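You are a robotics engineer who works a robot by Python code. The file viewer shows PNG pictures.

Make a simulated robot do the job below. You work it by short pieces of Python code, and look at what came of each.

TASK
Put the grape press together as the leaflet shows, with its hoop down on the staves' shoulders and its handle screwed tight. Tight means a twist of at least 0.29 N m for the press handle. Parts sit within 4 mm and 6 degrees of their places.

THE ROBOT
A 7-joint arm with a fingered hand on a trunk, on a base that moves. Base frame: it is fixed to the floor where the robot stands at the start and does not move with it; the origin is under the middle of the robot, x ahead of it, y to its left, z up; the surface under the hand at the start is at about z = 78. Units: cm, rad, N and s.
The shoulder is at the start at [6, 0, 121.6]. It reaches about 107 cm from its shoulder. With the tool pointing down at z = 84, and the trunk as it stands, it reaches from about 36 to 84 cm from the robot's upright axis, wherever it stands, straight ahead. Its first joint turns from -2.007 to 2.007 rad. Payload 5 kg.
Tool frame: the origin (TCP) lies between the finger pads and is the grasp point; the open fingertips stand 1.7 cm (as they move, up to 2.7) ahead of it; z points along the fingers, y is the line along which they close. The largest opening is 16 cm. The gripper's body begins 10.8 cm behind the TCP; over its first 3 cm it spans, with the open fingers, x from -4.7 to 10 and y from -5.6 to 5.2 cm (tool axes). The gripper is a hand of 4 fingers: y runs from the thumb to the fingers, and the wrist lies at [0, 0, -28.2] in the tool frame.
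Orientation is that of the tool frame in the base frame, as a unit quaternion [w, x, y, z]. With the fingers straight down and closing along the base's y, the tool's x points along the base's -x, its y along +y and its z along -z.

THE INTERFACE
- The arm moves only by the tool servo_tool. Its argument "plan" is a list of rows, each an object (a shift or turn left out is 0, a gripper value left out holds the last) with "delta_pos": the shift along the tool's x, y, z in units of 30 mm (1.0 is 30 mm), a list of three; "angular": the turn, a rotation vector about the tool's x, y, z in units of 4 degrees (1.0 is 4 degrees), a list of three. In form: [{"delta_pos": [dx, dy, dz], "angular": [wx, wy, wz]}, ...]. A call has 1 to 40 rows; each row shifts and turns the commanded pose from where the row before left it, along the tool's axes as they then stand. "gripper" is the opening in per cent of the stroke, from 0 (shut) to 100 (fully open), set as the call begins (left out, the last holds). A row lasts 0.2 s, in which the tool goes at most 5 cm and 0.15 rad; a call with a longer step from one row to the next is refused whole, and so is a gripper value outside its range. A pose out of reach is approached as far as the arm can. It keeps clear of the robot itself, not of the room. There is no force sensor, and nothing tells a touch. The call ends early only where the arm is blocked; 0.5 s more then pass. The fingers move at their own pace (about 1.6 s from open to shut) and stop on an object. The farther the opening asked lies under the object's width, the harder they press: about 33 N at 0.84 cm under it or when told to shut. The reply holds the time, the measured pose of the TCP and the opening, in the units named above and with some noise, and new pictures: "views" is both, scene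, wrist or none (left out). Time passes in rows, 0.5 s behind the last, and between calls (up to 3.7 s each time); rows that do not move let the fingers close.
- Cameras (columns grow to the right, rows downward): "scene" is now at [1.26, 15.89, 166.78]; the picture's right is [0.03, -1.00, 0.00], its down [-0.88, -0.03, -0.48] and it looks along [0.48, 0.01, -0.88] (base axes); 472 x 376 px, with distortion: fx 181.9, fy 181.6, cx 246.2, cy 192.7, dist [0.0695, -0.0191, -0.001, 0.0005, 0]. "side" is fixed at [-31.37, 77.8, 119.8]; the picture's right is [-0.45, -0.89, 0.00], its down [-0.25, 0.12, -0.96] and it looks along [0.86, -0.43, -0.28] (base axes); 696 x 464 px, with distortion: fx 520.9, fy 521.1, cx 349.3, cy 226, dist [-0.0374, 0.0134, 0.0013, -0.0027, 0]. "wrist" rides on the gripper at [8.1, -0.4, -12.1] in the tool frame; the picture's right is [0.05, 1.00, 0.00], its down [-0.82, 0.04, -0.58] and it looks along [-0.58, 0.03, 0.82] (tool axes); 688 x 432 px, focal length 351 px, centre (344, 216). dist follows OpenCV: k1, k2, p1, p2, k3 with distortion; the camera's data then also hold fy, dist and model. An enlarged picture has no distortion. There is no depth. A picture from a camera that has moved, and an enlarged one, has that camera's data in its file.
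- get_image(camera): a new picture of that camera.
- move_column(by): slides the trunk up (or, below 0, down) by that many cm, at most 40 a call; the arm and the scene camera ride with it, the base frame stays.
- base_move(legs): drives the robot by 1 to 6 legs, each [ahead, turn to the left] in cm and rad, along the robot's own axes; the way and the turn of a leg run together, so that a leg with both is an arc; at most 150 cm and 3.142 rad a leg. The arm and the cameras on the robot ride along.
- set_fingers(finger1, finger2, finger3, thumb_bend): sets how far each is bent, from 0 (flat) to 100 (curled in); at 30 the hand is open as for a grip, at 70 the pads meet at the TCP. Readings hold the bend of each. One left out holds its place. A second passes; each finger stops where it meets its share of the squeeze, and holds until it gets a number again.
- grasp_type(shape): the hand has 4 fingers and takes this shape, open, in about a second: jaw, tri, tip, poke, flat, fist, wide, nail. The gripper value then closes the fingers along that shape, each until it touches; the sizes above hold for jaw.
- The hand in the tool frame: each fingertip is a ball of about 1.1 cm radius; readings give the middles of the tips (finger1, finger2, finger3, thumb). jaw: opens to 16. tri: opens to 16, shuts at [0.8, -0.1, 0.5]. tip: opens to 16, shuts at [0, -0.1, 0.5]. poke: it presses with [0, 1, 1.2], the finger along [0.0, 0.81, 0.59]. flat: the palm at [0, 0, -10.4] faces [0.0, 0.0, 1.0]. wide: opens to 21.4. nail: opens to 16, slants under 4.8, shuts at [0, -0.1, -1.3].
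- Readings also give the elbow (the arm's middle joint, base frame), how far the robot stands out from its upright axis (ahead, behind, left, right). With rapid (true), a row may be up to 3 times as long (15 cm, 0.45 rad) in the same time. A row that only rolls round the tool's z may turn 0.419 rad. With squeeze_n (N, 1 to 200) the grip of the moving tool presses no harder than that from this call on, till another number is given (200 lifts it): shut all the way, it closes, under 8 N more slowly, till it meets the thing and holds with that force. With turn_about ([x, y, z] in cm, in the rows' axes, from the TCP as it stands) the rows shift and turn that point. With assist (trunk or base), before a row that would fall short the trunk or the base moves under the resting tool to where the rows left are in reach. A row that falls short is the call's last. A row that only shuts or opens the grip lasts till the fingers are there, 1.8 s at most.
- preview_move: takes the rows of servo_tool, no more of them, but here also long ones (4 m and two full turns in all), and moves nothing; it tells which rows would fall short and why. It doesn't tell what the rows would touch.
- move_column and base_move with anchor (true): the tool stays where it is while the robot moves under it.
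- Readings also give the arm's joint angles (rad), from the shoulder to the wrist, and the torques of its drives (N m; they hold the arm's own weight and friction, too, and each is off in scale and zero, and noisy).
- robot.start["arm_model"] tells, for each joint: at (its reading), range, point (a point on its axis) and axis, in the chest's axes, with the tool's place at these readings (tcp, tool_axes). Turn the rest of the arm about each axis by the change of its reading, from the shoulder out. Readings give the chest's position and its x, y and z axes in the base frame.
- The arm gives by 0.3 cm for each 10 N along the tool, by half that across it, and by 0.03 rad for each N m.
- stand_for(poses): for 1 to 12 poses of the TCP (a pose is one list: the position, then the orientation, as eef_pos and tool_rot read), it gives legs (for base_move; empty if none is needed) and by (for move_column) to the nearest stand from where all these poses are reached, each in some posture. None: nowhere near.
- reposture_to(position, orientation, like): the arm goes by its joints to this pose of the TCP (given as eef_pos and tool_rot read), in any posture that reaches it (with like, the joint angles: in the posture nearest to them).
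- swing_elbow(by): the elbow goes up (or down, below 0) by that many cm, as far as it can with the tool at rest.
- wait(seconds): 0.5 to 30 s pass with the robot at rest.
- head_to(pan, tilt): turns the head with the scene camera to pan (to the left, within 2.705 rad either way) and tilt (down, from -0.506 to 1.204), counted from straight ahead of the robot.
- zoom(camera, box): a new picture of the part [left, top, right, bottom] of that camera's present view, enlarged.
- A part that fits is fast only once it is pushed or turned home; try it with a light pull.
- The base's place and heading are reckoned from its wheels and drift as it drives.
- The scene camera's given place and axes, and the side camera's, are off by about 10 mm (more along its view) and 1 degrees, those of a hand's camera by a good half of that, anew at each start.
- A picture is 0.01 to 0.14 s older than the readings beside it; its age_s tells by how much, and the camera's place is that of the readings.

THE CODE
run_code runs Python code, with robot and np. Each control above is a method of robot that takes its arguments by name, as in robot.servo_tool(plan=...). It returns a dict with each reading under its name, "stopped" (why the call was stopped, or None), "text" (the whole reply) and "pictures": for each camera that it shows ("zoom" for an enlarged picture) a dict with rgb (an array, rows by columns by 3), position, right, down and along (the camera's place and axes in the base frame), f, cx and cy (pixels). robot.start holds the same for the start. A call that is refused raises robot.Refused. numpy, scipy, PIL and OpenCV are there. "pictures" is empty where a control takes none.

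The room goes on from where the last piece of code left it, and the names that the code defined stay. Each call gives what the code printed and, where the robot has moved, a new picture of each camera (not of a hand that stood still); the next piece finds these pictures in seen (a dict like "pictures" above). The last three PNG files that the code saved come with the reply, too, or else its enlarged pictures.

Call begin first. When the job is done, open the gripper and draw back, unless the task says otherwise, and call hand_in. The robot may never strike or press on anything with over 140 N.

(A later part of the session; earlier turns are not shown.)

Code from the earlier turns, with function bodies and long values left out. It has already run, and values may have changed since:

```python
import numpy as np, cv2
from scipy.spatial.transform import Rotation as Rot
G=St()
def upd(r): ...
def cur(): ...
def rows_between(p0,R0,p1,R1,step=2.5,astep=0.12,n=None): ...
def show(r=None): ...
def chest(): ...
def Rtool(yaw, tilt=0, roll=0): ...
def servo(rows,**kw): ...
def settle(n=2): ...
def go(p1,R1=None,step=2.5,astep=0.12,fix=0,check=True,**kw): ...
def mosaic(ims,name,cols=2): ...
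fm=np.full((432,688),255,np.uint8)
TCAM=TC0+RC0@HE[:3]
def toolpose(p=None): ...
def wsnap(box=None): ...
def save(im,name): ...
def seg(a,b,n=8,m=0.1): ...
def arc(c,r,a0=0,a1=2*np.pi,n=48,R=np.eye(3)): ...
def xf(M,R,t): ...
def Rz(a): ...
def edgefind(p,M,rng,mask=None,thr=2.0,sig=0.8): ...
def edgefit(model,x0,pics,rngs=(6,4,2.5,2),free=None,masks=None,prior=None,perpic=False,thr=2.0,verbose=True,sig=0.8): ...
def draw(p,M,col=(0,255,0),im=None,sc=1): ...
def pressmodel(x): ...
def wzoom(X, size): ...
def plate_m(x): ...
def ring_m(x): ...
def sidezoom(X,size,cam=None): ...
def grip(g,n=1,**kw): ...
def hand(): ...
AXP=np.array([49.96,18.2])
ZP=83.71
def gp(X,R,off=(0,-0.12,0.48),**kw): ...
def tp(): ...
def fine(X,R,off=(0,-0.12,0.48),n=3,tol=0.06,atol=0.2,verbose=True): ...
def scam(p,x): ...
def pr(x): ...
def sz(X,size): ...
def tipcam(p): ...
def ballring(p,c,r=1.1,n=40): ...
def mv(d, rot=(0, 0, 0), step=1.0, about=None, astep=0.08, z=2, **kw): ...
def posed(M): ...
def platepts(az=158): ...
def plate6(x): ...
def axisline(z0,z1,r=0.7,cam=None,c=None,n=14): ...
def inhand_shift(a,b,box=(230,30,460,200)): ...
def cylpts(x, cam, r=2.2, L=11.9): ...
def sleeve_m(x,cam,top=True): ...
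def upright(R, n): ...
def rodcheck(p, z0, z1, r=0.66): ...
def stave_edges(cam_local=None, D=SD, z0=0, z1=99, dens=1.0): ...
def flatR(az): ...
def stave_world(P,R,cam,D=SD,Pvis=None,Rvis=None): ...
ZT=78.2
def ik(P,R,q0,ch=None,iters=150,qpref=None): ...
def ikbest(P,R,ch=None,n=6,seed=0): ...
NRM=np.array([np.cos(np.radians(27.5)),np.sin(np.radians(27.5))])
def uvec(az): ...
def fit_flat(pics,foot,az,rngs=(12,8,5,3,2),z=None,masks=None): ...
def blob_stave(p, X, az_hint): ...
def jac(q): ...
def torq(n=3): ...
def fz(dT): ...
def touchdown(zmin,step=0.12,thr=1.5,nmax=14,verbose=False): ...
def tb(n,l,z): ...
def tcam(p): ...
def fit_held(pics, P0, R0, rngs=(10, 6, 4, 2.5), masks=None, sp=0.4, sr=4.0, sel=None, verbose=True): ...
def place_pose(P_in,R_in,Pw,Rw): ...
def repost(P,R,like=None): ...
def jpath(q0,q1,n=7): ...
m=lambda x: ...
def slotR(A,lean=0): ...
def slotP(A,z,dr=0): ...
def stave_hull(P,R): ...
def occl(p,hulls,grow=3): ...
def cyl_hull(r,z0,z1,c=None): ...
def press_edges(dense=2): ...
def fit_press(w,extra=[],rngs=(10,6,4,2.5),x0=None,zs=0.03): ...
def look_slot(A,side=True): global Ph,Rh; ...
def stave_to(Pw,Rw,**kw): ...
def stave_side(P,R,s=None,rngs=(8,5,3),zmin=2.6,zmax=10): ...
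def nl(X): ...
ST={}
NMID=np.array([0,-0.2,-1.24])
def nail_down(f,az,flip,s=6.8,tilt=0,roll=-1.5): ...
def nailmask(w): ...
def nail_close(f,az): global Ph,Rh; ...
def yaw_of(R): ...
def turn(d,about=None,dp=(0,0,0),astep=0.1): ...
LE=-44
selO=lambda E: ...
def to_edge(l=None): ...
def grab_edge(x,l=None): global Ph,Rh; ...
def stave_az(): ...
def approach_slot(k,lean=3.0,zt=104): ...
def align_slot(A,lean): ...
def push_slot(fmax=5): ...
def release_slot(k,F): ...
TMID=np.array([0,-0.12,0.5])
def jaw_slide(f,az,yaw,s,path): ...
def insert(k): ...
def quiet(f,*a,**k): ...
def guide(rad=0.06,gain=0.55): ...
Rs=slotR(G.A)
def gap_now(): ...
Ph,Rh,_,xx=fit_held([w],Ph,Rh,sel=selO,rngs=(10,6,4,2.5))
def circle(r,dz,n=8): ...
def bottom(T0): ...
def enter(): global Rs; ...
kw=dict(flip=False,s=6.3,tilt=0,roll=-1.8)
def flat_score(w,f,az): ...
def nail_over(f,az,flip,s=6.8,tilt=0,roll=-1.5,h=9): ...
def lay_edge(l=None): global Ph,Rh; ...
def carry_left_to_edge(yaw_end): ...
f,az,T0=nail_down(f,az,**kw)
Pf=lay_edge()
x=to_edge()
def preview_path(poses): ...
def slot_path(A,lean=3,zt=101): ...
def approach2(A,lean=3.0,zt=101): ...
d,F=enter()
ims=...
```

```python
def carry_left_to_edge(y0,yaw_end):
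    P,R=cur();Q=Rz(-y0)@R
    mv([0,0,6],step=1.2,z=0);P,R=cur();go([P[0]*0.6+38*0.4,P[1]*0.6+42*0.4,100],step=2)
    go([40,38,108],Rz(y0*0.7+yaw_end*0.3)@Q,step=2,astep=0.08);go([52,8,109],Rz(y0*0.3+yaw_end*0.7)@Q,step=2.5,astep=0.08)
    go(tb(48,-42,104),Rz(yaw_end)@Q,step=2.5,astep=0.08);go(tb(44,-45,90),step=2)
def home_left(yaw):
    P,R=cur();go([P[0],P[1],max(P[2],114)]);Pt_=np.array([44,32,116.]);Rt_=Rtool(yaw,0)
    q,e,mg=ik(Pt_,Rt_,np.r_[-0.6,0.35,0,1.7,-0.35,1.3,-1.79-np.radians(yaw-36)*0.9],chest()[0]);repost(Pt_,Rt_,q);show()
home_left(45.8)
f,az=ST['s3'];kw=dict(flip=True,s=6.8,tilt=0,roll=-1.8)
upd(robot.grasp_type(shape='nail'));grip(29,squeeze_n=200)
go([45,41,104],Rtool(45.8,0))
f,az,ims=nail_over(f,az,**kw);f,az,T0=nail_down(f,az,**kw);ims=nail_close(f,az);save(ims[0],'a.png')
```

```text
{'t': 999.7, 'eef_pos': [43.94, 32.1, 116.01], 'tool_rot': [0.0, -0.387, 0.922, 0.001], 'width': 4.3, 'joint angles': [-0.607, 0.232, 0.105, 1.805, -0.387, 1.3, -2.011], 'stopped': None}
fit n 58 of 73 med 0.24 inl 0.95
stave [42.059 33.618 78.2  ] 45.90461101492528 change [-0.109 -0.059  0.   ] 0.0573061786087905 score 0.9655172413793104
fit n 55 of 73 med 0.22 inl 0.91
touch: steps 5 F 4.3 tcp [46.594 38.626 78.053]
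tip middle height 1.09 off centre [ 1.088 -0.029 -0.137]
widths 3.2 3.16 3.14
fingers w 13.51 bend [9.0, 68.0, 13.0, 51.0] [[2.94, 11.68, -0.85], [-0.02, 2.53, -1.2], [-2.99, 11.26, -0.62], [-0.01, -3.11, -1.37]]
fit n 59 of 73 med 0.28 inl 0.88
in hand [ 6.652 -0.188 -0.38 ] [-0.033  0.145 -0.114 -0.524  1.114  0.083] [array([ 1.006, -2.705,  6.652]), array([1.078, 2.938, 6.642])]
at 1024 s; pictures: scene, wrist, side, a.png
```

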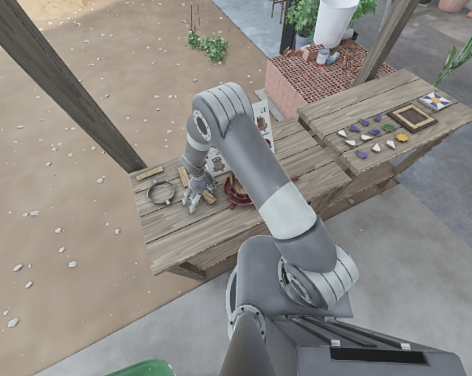

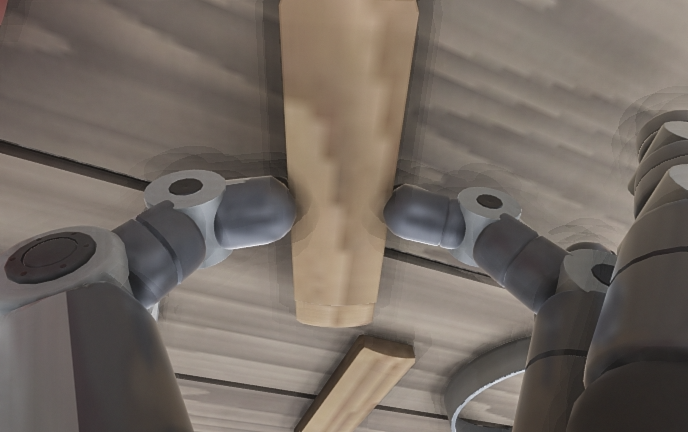

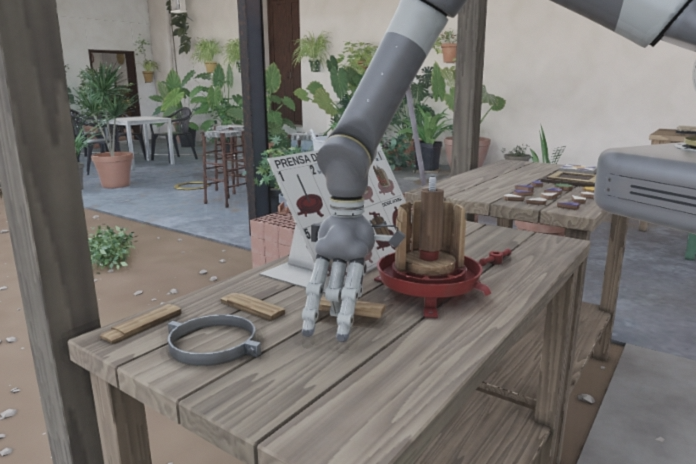

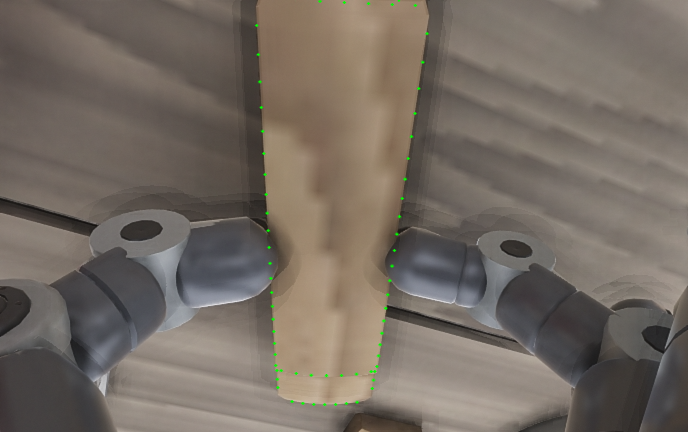

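```python
carry_left_to_edge(45.9,-152.5);Pf=lay_edge();print(nl(Pf))
x=to_edge();ims=grab_edge(x);save(ims[0],'a.png')
for A in (-152.6,207.4): print(A,preview_path(slot_path(A)))
```

```text
fit n 59 of 73 med 0.18 inl 0.86
change [ 0.078  0.011 -0.031 -0.217 -0.933 -0.017] [6.0, 68.0, 11.0, 51.0]
idle tips [0.759 0.702] extra roll 2.1
down: F 4.8 middle [ 35.44 -44.06  78.15]
[ 42.29 -44.04  78.15]
fit n 69 of 73 med 0.22 inl 1.0
at edge [ 42.26 -44.08  78.03] 207.7059220250295
pinch in stave frame [ 0.686 -0.049 11.014]
fit n 56 of 50 med 0.21 inl 0.95
lifted [ 1.827 -0.21  11.266] [ 0.026  0.168 -0.094  0.94  -1.883 -0.413] 3.42
fit n 56 of 50 med 0.03 inl 1.0
upright [ 2.051 -0.247 11.256] [-0.012  0.     0.031  0.226  1.199  0.19 ] [array([ 0.615, -2.581, 10.967]), array([ 0.745,  2.901, 11.046])]
{'t': 1081.4, 'eef_pos': [59.36, -16.39, 102.3], 'tool_rot': [0.027, 0.967, 0.231, -0.105], 'width': 3.41, 'joint angles': [-0.232, 0.745, -0.667, 1.567, -0.068, 1.325, 0.248], 'stopped': None}
-152.6 every row is in reach

207.4 every row is in reach
at 1081 s; pictures: scene, wrist, side, a.png
```

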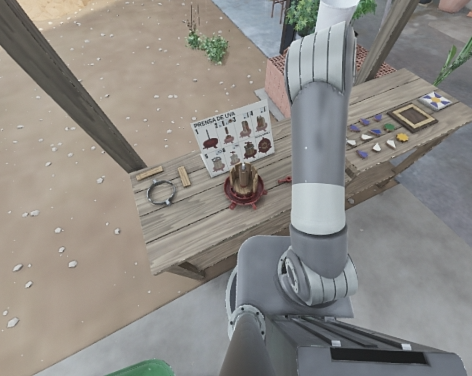

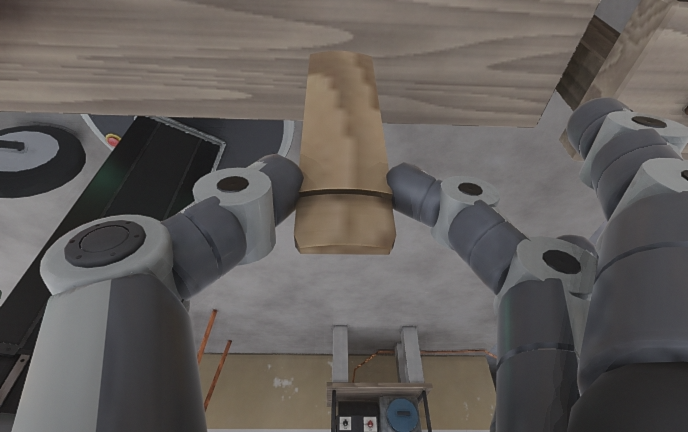

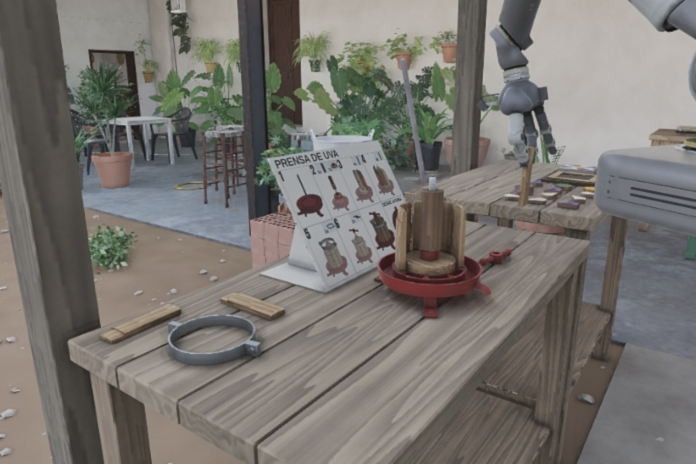

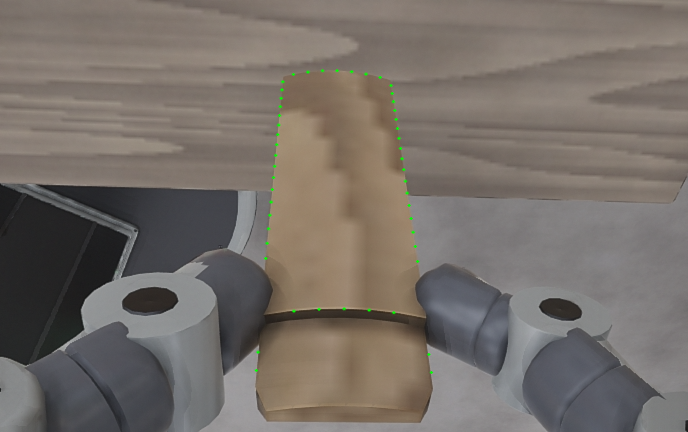

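```python
ims=approach2(-152.6);mosaic(ims+[sz(slotP(G.A,90),18)['rgb']],'a.png')
```

```text
{'t': 1090.9, 'eef_pos': [40.28, 13.4, 112.39], 'tool_rot': [0.146, -0.232, 0.961, 0.046], 'width': 3.41, 'joint angles': [-1.682, 1.283, -2.075, 2.463, 0.672, 1.943, 2.745], 'stopped': None}
{'t': 1095.3, 'eef_pos': [43.78, 14.92, 96.21], 'tool_rot': [0.143, -0.233, 0.961, 0.047], 'width': 3.41, 'joint angles': [-1.59, 1.649, -1.644, 2.489, 1.197, 2.005, 2.704], 'stopped': None}
fit n 56 of 50 med 0.22 inl 0.95
fit n 111 of 480 med 0.5 inl 0.78
press offset [-0.113  0.026  0.007 -0.153] | foot - slot (radial, across, up) [-0.068  0.067  1.163] angles [-0.174  2.877  0.046] | change in hand [ 0.026 -0.002 -0.036 -0.02   0.156  0.208]
fit n 56 of 50 med 0.23 inl 0.98
fit n 106 of 480 med 0.44 inl 0.82
press offset [-0.13   0.06   0.037 -0.126] | foot - slot (radial, across, up) [-0.087  0.104  0.577] angles [-0.127  2.9    0.061] | change in hand [-0.004  0.001  0.007  0.006  0.018 -0.011]
fit n 55 of 50 med 0.23 inl 0.98
fit n 99 of 480 med 0.46 inl 0.78
press offset [-0.061  0.046  0.007 -0.15 ] | foot - slot (radial, across, up) [-0.013 -0.071  0.366] angles [-0.074  2.783  0.152] | change in hand [-0.012  0.004  0.022  0.03   0.069 -0.117]
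fit n 56 of 50 med 0.19 inl 0.96
fit n 99 of 480 med 0.52 inl 0.83
press offset [-0.072  0.07   0.038 -0.282] | foot - slot (radial, across, up) [0.034 0.017 0.381] angles [-0.117  2.837  0.174] | change in hand [ 0.006 -0.002 -0.013  0.009 -0.003  0.099]
at 1098 s; pictures: scene, wrist, side, a.png
```

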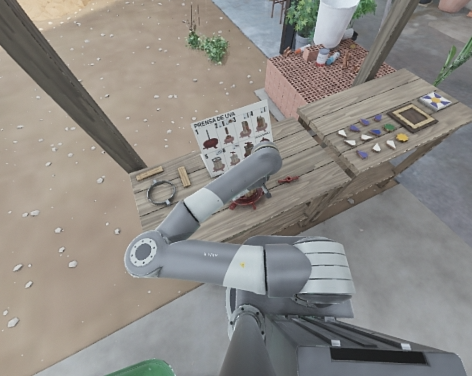

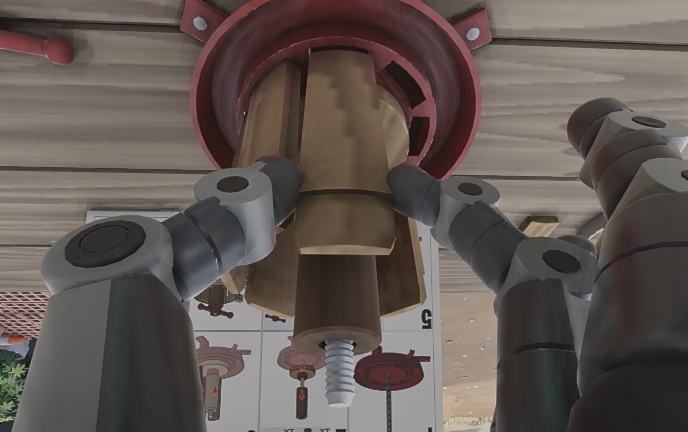

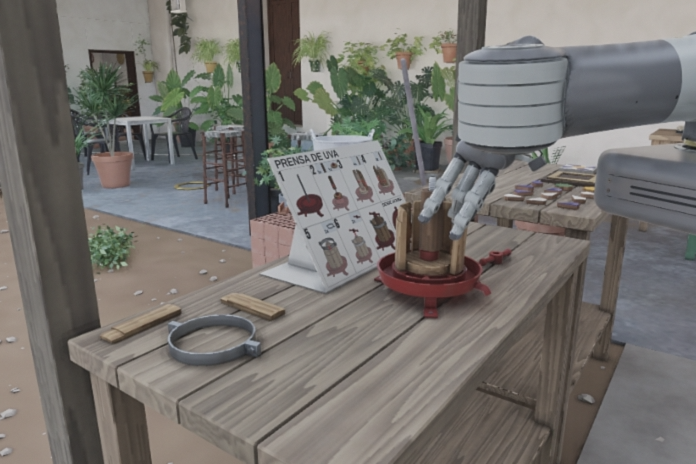

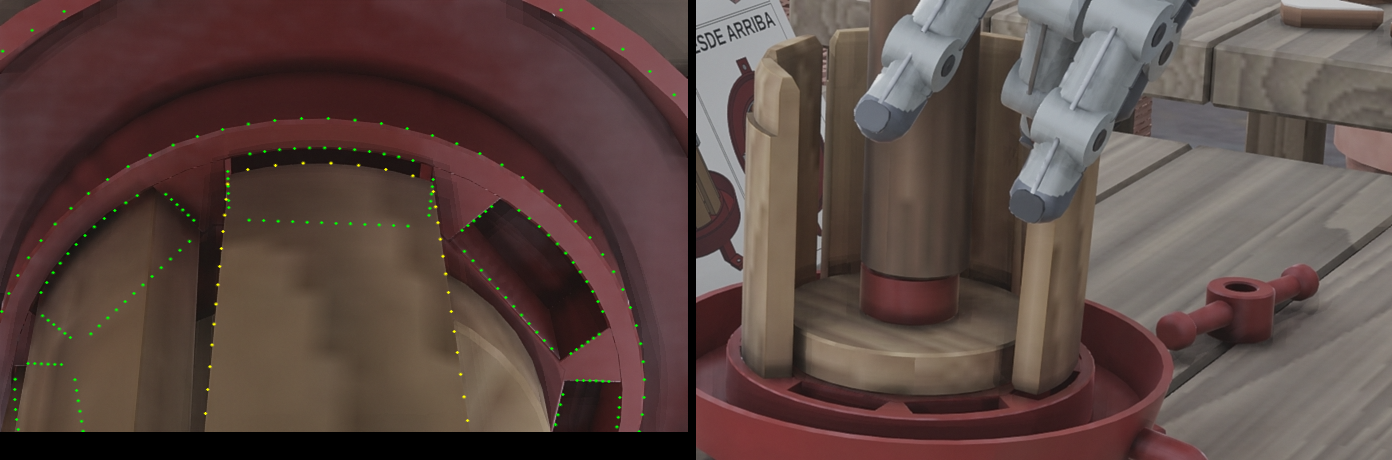

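```python
def release_slot(k,F,out=(2.0,1.0)):
    A=G.A;mv([0,0,min(0.35,0.033*F)]);grip(27);hand()
    mv(uvec(A)*out[0]+[0,0,1.0],step=0.6,z=0);mv(uvec(A)*out[1]+[0,0,4],step=1.5,z=1,squeeze_n=200)
    G.stand[k%8]=(slotP(A,ZP-1.9),slotR(A));w=wsnap([150,0,540,300]);mv([0,0,10],step=2.5)
    s=sz([*AXP,91],19);im=None;im2=None
    for P,R in G.stand.values():
        E=stave_world(P,R,s);im=draw(s,E[E[:,2]>95.3],im=im);E=stave_world(P,R,w);im2=draw(w,E[E[:,2]>93.3],im=im2)
    return [im2,im]
d,F=enter();show()
if d<-1.55: ims=release_slot(4,F,(1.6,0));mosaic(ims,'a.png')
show()
```

```text
[(0.16, 2.0), (0.13, 4.1), (0.12, 5.7)]
Traceback (most recent call last):
  File "code90", line 10, in <module>
    d,F=enter();show()
        ~~~~~^^
  File "code80", line 16, in enter
    if d>-0.3: save(gap_now(),'a.png');raise RuntimeError('did not enter')
                                       ^^^^^^^^^^^^^^^^^^^^^^^^^^^^^^^^^^^
RuntimeError: did not enter
at 1107 s; pictures: scene, wrist, side, a.png
```

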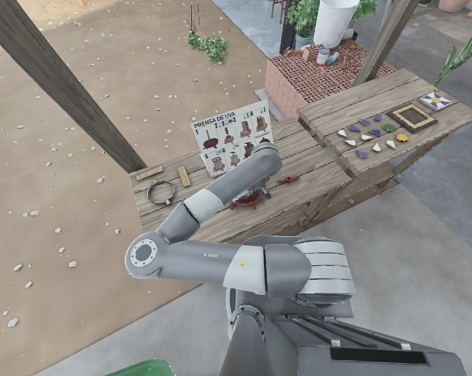

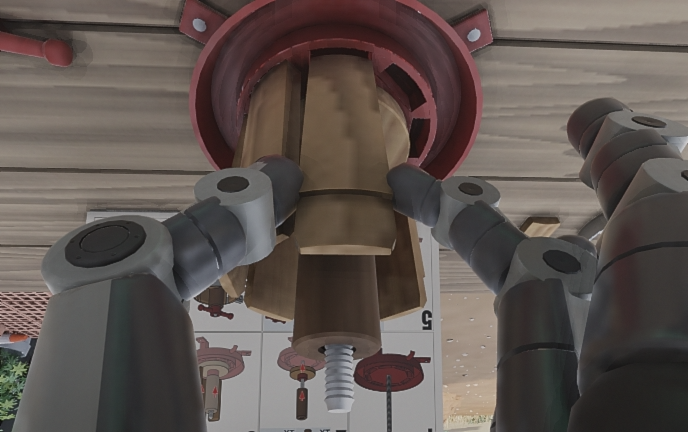

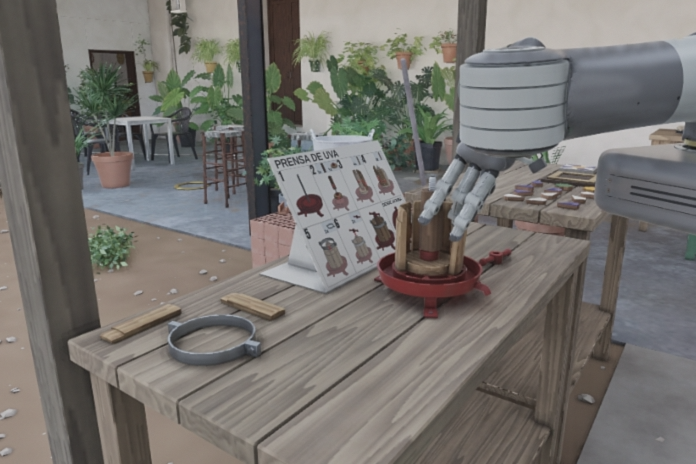

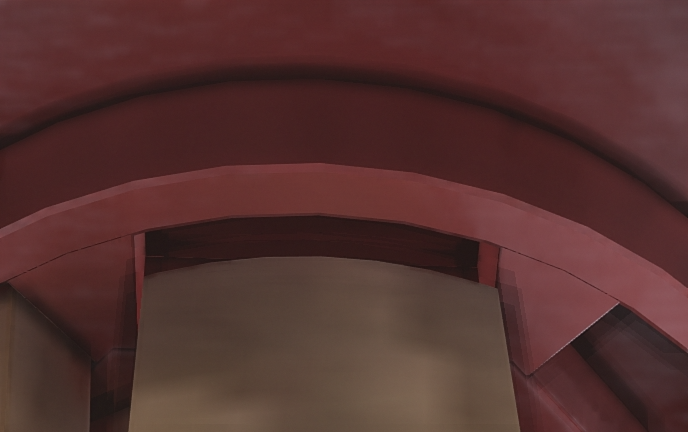

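```python
mv([0,0,0.9]);w=wsnap([170,0,520,250]);Ph,Rh,im0,xx=fit_held([w],Ph,Rh,sel=selO,rngs=(14,8,4,2.5));print(xx,[Rh.T@(np.array(G.last['fingertips'][k])-Ph) for k in(1,3)])
e,a,x,ims=look_slot(G.A,True);mosaic(im0+ims,'a.png')
```

```text
fit n 56 of 50 med 0.2 inl 0.98
[-0.008  0.012  0.007  0.087 -0.146  0.02 ] [array([ 0.605, -2.57 , 10.958]), array([ 0.704,  2.723, 11.052])]
fit n 54 of 50 med 0.17 inl 0.94
fit n 102 of 480 med 0.41 inl 0.78
press offset [-0.058  0.01   0.002 -0.194] | foot - slot (radial, across, up) [-0.025 -0.016  0.724] angles [0.065 3.11  0.014] | change in hand [ 0.003 -0.002 -0.005 -0.016 -0.02   0.044]
at 1108 s; pictures: scene, wrist, side, a.png
```

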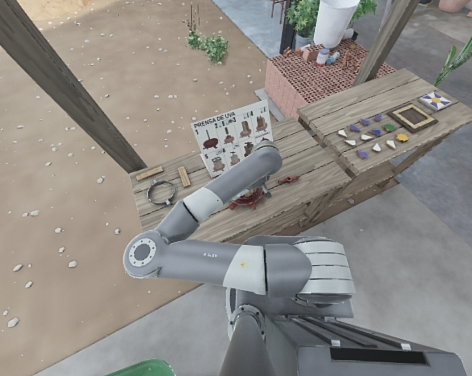

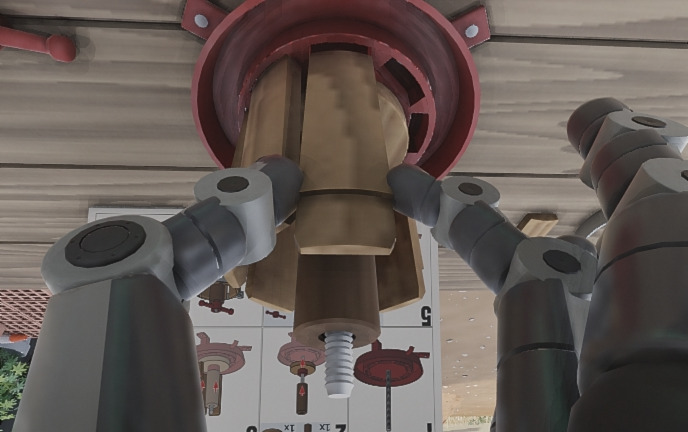

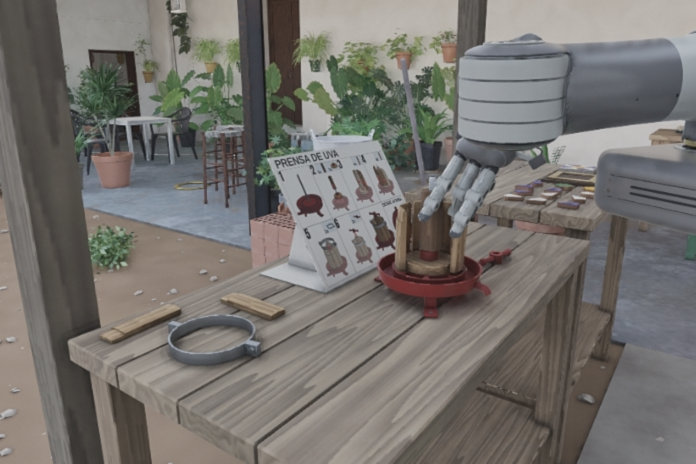

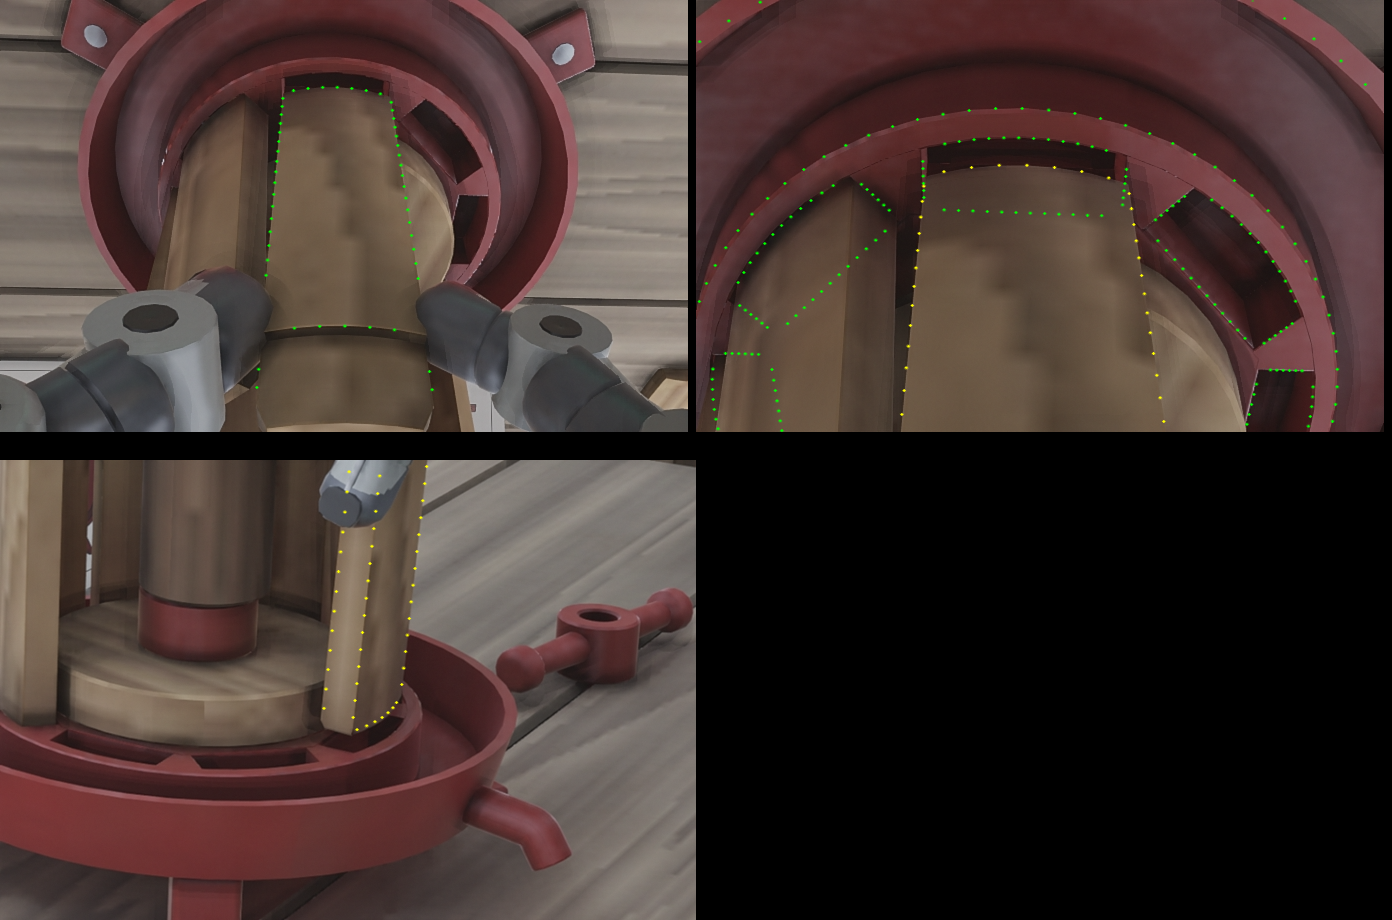

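```python
def enter(rad=0.11):
    global Rs
    Rs=slotR(G.A)
    for it in range(3):
        e,a,x,ims=quiet(look_slot,G.A,False);G.x=x;print('foot',e)
        if it>0 and abs(e[0]-rad)<0.06 and abs(e[1])<0.07: break
        mv(Rs@[(rad-e[0])*0.7,(-e[1])*0.6,min(-0.04,(0.42-e[2])*0.7)])
    T0=torq(3);L=[]
    for i in range(9):
        circle(0.13,-0.13);F=fz(torq(1)-T0);P,R=tp();d=(P+R@Ph)[2]-ZP-G.x[2];L.append((round(float(d),2),round(F,1)))
        if F>3.5 or d<-0.35: break
    print(L)
    if d>-0.3: save(gap_now(),'a.png');raise RuntimeError('did not enter')
    return bottom(T0)
d,F=enter();show()
if d<-1.55: ims=release_slot(4,F,(1.6,0));mosaic(ims,'a.png')
show()
```

```text
foot [-0.025 -0.013  0.723]
foot [-0.019 -0.013  0.614]
foot [ 0.19  -0.014  0.391]
[(0.18, -0.4), (0.12, 0.2), (-0.1, 0.5), (-0.21, -0.7), (-0.43, -0.2)]
[(-0.63, -1.0), (-0.79, 0.0), (-1.0, -1.0), (-1.31, -0.9), (-1.65, 0.9), (-1.73, 2.7), (-1.8, 6.8)]
{'t': 1130.3, 'eef_pos': [43.63, 15.02, 93.23], 'tool_rot': [0.147, -0.232, 0.961, 0.045], 'width': 3.42, 'joint angles': [-1.607, 1.724, -1.564, 2.496, 1.307, 2.011, 2.716], 'stopped': None}
tip w 4.19 bend [25.0, 60.0, 18.0, 59.0] [[3.03, 9.81, 0.18], [0.04, 3.05, 0.6], [-3.05, 10.4, 0.03], [-0.01, -3.28, 0.32]]
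{'t': 1135.8, 'eef_pos': [42.37, 14.02, 108.22], 'tool_rot': [0.144, -0.232, 0.961, 0.045], 'width': 4.21, 'joint angles': [-1.609, 1.407, -1.951, 2.463, 0.81, 2.004, 2.695], 'stopped': None}
at 1136 s; pictures: scene, wrist, side, a.png
```

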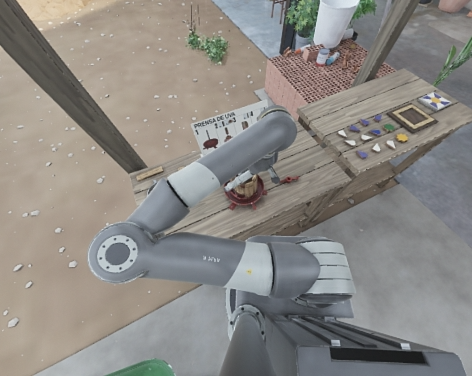

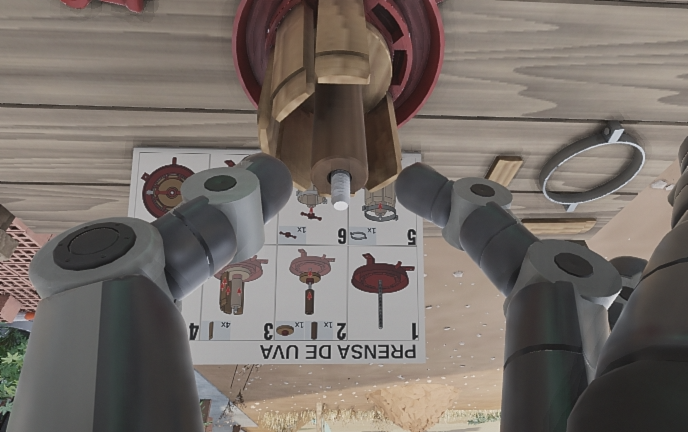

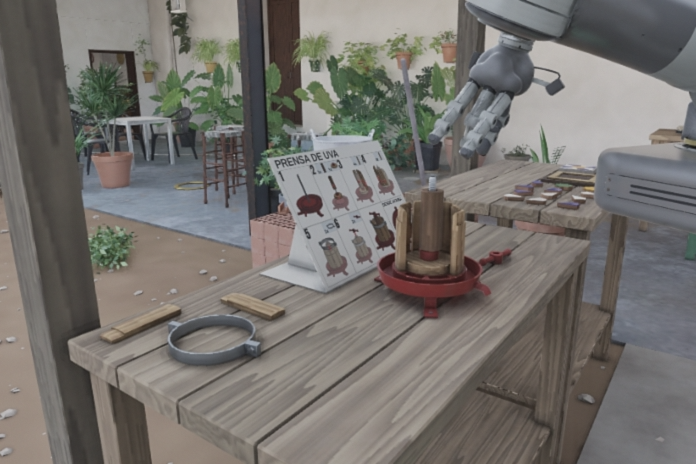

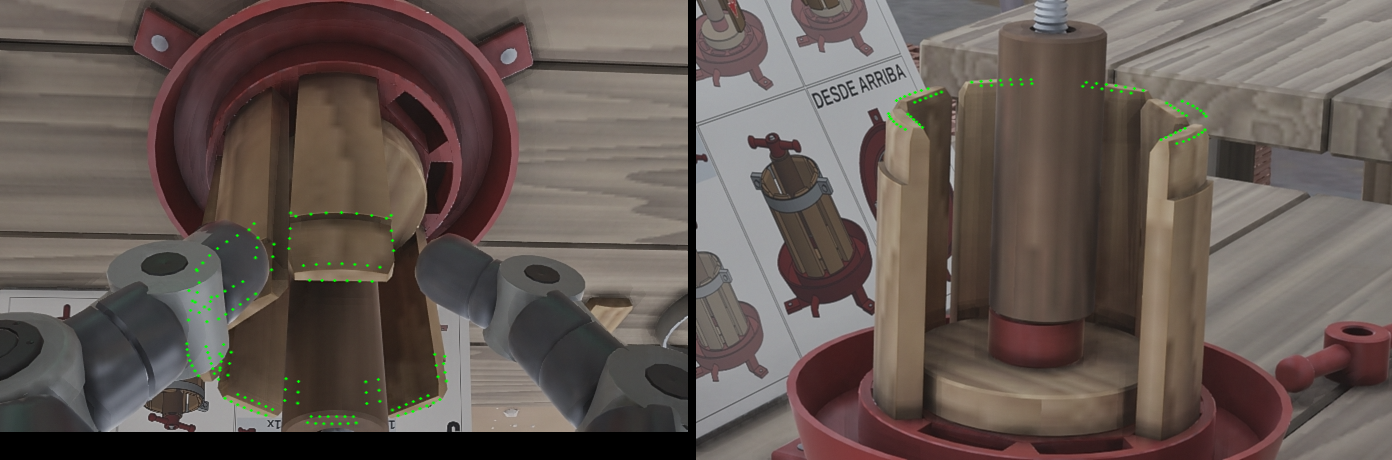

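```python
mv([2,2,8],step=2);Pt_=np.array([48,17,118.]);Rt_=Rtool(27.5,28)
q,e,mg=ik(Pt_,Rt_,[-0.4,0.4,0,1.6,-0.6,1.8,-2.2],chest()[0]);jpath(G.last['joint angles'],q,5);repost(Pt_,Rt_,q);show()
upd(robot.grasp_type(shape='jaw'));grip(100)
def topview(z=128,yaw=27.5,size=22):
    R=Rtool(yaw,24);P=np.r_[AXP,z]-R@TCAM;go(P,R);settle();return wzoom([*AXP,94],size)
w=topview();save(w,'b.png')
im=None
for P,R in G.stand.values():
    E=stave_world(P,R,w);im=draw(w,E[E[:,2]>93.3],im=im)
save(im,'a.png')
```

```text
[ 44.  16. 116.] z axis [ 0.26  0.15 -0.95] wrist [ 37.  12. 143.]
[ 39.  11. 105.] z axis [-0.38  0.11 -0.92] wrist [ 50.   8. 131.]
[ 36.  12. 103.] z axis [-0.73  0.05 -0.69] wrist [ 57.  10. 123.]
[ 40.  14. 107.] z axis [-0.73 -0.11 -0.68] wrist [ 60.  17. 126.]
[ 48.  17. 118.] z axis [-0.42 -0.22 -0.88] wrist [ 60.  23. 143.]
{'t': 1145.5, 'eef_pos': [47.97, 17.0, 117.95], 'tool_rot': [-0.235, -0.228, 0.943, -0.058], 'width': 4.21, 'joint angles': [-0.335, 0.463, 0.096, 1.506, -0.752, 2.046, -2.292], 'stopped': None}
at 1149 s; pictures: scene, wrist, side, b.png, a.png
```

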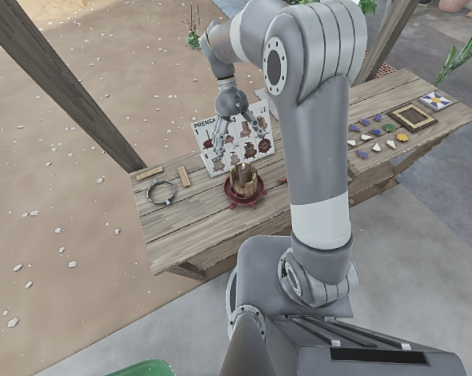

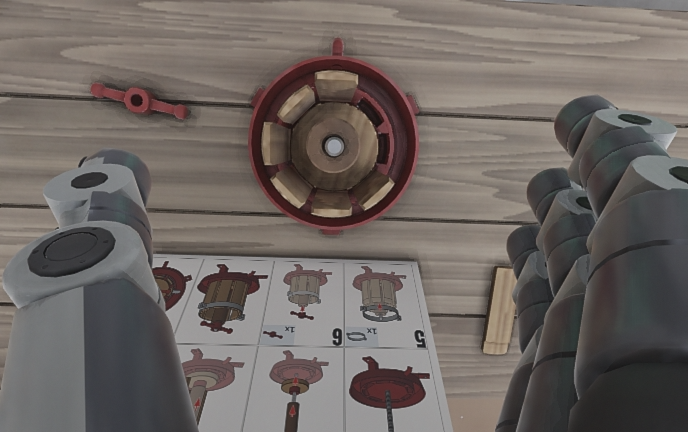

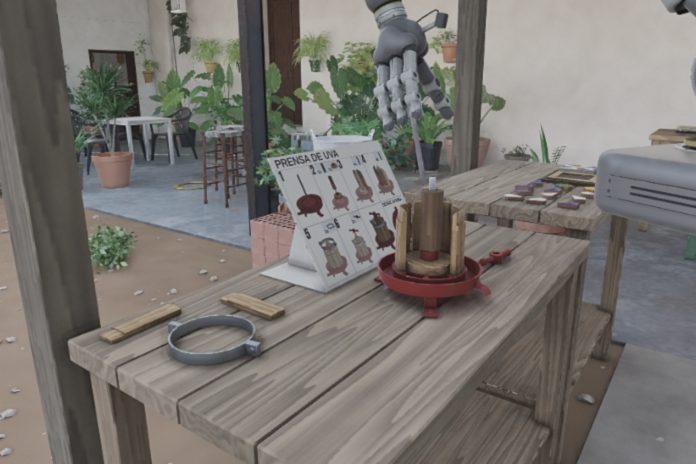

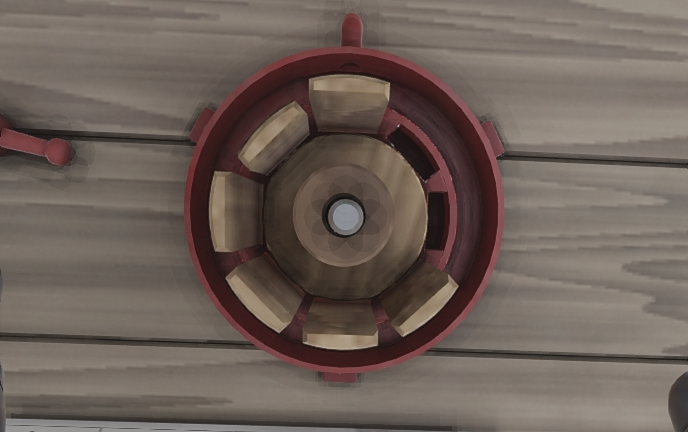

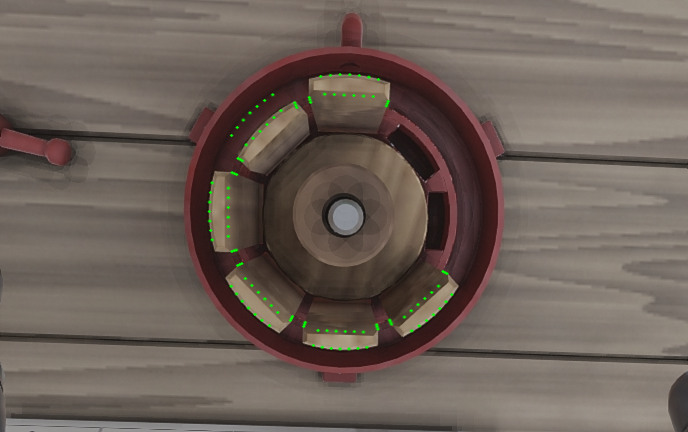

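```python
lf=wsnap([150,255,270,330]);save(lf['rgb'][::-1,::-1],'c.png')
go([44,48,108],Rtool(38,10));upd(robot.move_column(by=-12,anchor=True))
HP=[]
for pos,tilt in (([42,57.5,96],12),([44,59,90],0)):
    go(pos,Rtool(38,tilt));settle();HP.append(wzoom([48.1,62.5,79.5],21))
show()
def hoop_m(x,cam):
    # x: cx,cy,z bottom,lug azimuth, r in, r out, height, lug reach, lug half width
    c=np.array(x[:3]);d=cam['position']-c;az=np.arctan2(d[1],d[0]);top=c+[0,0,x[6]];a=np.radians(x[3])
    E=[arc(top,x[4],a+0.2,a+np.pi-0.2,30),arc(top,x[4],a+np.pi+0.2,a+2*np.pi-0.2,30),arc(top,x[5],a+0.2,a+np.pi-0.2,30),arc(top,x[5],a+np.pi+0.2,a+2*np.pi-0.2,30)]
    for s in(0,180):
        E+=[xf(np.r_[seg([7.1,x[8],0],[x[7],x[8],0],5),seg([7.1,-x[8],0],[x[7],-x[8],0],5),seg([x[7],-x[8],0],[x[7],x[8],0],4,.2)],Rz(x[3]+s),top)]
    return np.concatenate(E)
s=sz([48.1,62.5,79.5],13)
HX=edgefit(lambda x,i:hoop_m(x,HP[i]),[48.1,62.5,ZT,38.1,6.62,6.92,2.2,9.1,0.6],HP,perpic=True,free=[0,1,3],rngs=(12,8,4))
HX=edgefit(lambda x,i:hoop_m(x,HP[i]),HX,HP,perpic=True,free=[0,1,3,4,5,7,8],rngs=(4,2.5,2));print(HX)
mosaic([draw(p,hoop_m(HX,p)) for p in HP]+[draw(s,np.r_[hoop_m(HX,s),arc(HX[:3],HX[5])])],'a.png')
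```

```text
{'t': 1158.3, 'eef_pos': [43.99, 59.04, 89.79], 'tool_rot': [0.001, -0.325, 0.946, 0.0], 'width': 15.95, 'joint angles': [-0.864, 0.911, 0.258, 1.1, -0.611, 1.365, -1.503], 'stopped': None}
fit n 296 of 296 med 0.76 inl 0.64
fit n 289 of 296 med 0.42 inl 0.73
[47.959 62.598 78.2   37.782  6.593  6.884  2.2    9.076  0.601]
at 1158 s; pictures: scene, wrist, side, c.png, a.png
```

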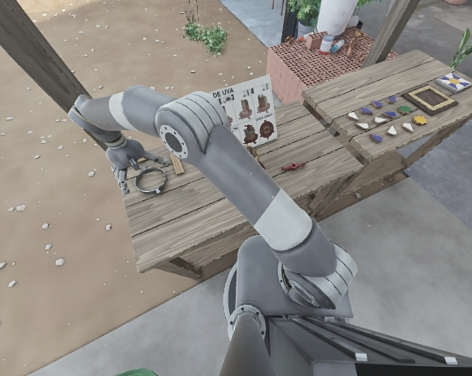

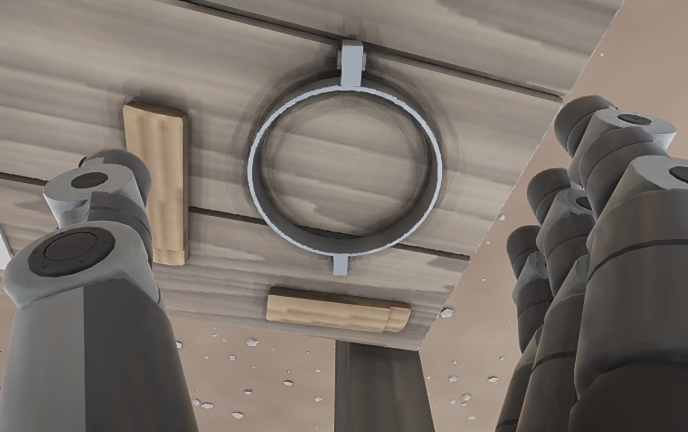

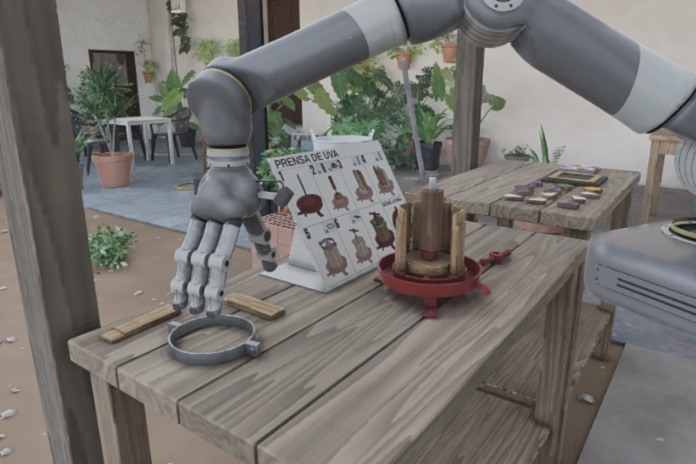

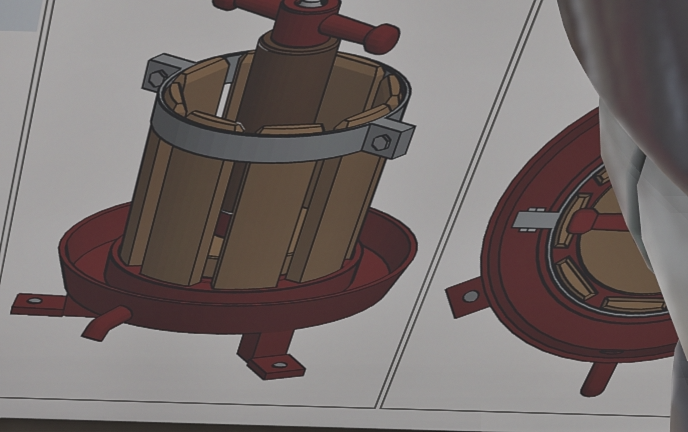

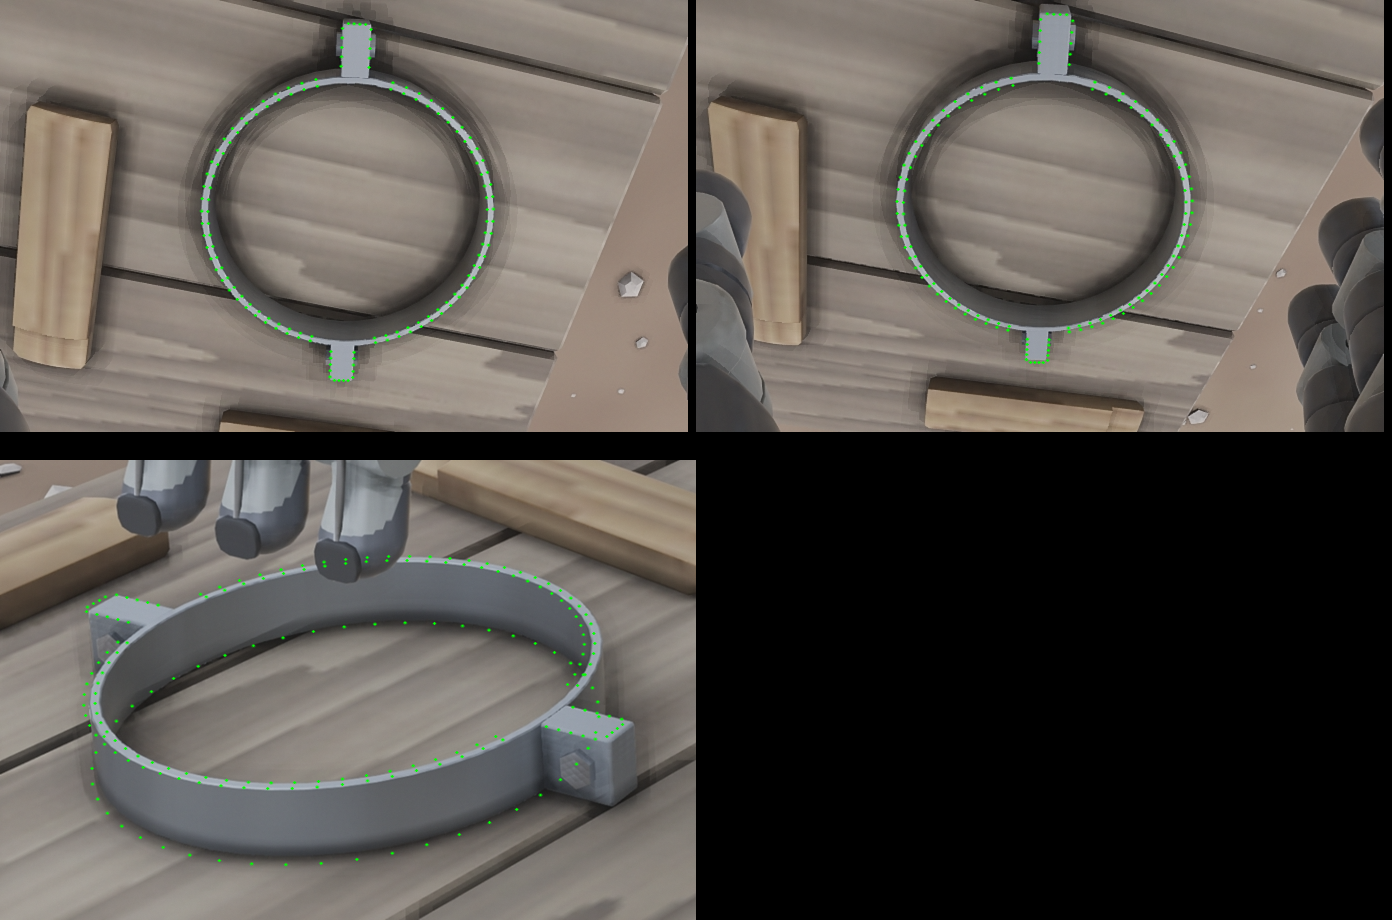

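```python
HX[6]=2.0
HX=edgefit(lambda x,i:hoop_m(x,HP[i]),HX,HP,perpic=True,free=[0,1,3,4,5,7,8],rngs=(4,2.5,2));print(HX)
grip(96);Rg=Rtool(HX[3],0,-0.5);Xc=np.r_[HX[:2],ZT+1.45]
gp(Xc+[0,0,5],Rg,off=TMID,step=2);settle();w=wsnap()
x=edgefit(lambda x:hoop_m(x,w),HX,[w],free=[0,1,3],rngs=(6,4,2),masks=[fm]);print(x[:4]);Xc[:2]=x[:2]
gp(Xc+[0,0,1],Rg,off=TMID,step=1.2);gp(Xc,Rg,off=TMID,step=0.5);fine(Xc,Rg,off=TMID,n=1);show()
grip(88,squeeze_n=8);grip(0);settle(3);servo([{'delta_pos':[0,0,0]}]*3,squeeze_n=15);hand();w1=wsnap()
mv([0,0,2],step=0.6);hand();w2=wsnap();mosaic([w1['rgb'],w2['rgb']],'a.png')
```

```text
fit n 296 of 296 med 0.47 inl 0.8
[48.022 62.644 78.2   37.793  6.634  6.928  2.     9.128  0.61 ]
fit n 122 of 148 med 0.26 inl 1.0
[48.071 62.657 78.2   37.615]
fine 1 [-0.033  0.068 -0.027] [-0.089 -0.007 -0.025]
{'t': 1164.6, 'eef_pos': [48.02, 62.64, 80.18], 'tool_rot': [-0.001, -0.324, 0.946, 0.005], 'width': 15.36, 'joint angles': [-0.887, 1.213, 0.241, 0.764, -0.632, 1.396, -1.566], 'stopped': None}
jaw w 12.66 bend [40.0, 37.0, 41.0, 37.0] [[2.97, 7.02, 0.65], [0.04, 7.75, 0.69], [-2.97, 6.87, 0.61], [0.08, -8.16, 0.4]]
jaw w 12.65 bend [40.0, 37.0, 41.0, 37.0] [[2.97, 7.02, 0.65], [0.04, 7.75, 0.69], [-2.97, 6.87, 0.61], [0.08, -8.16, 0.4]]
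at 1169 s; pictures: scene, wrist, side, a.png
```

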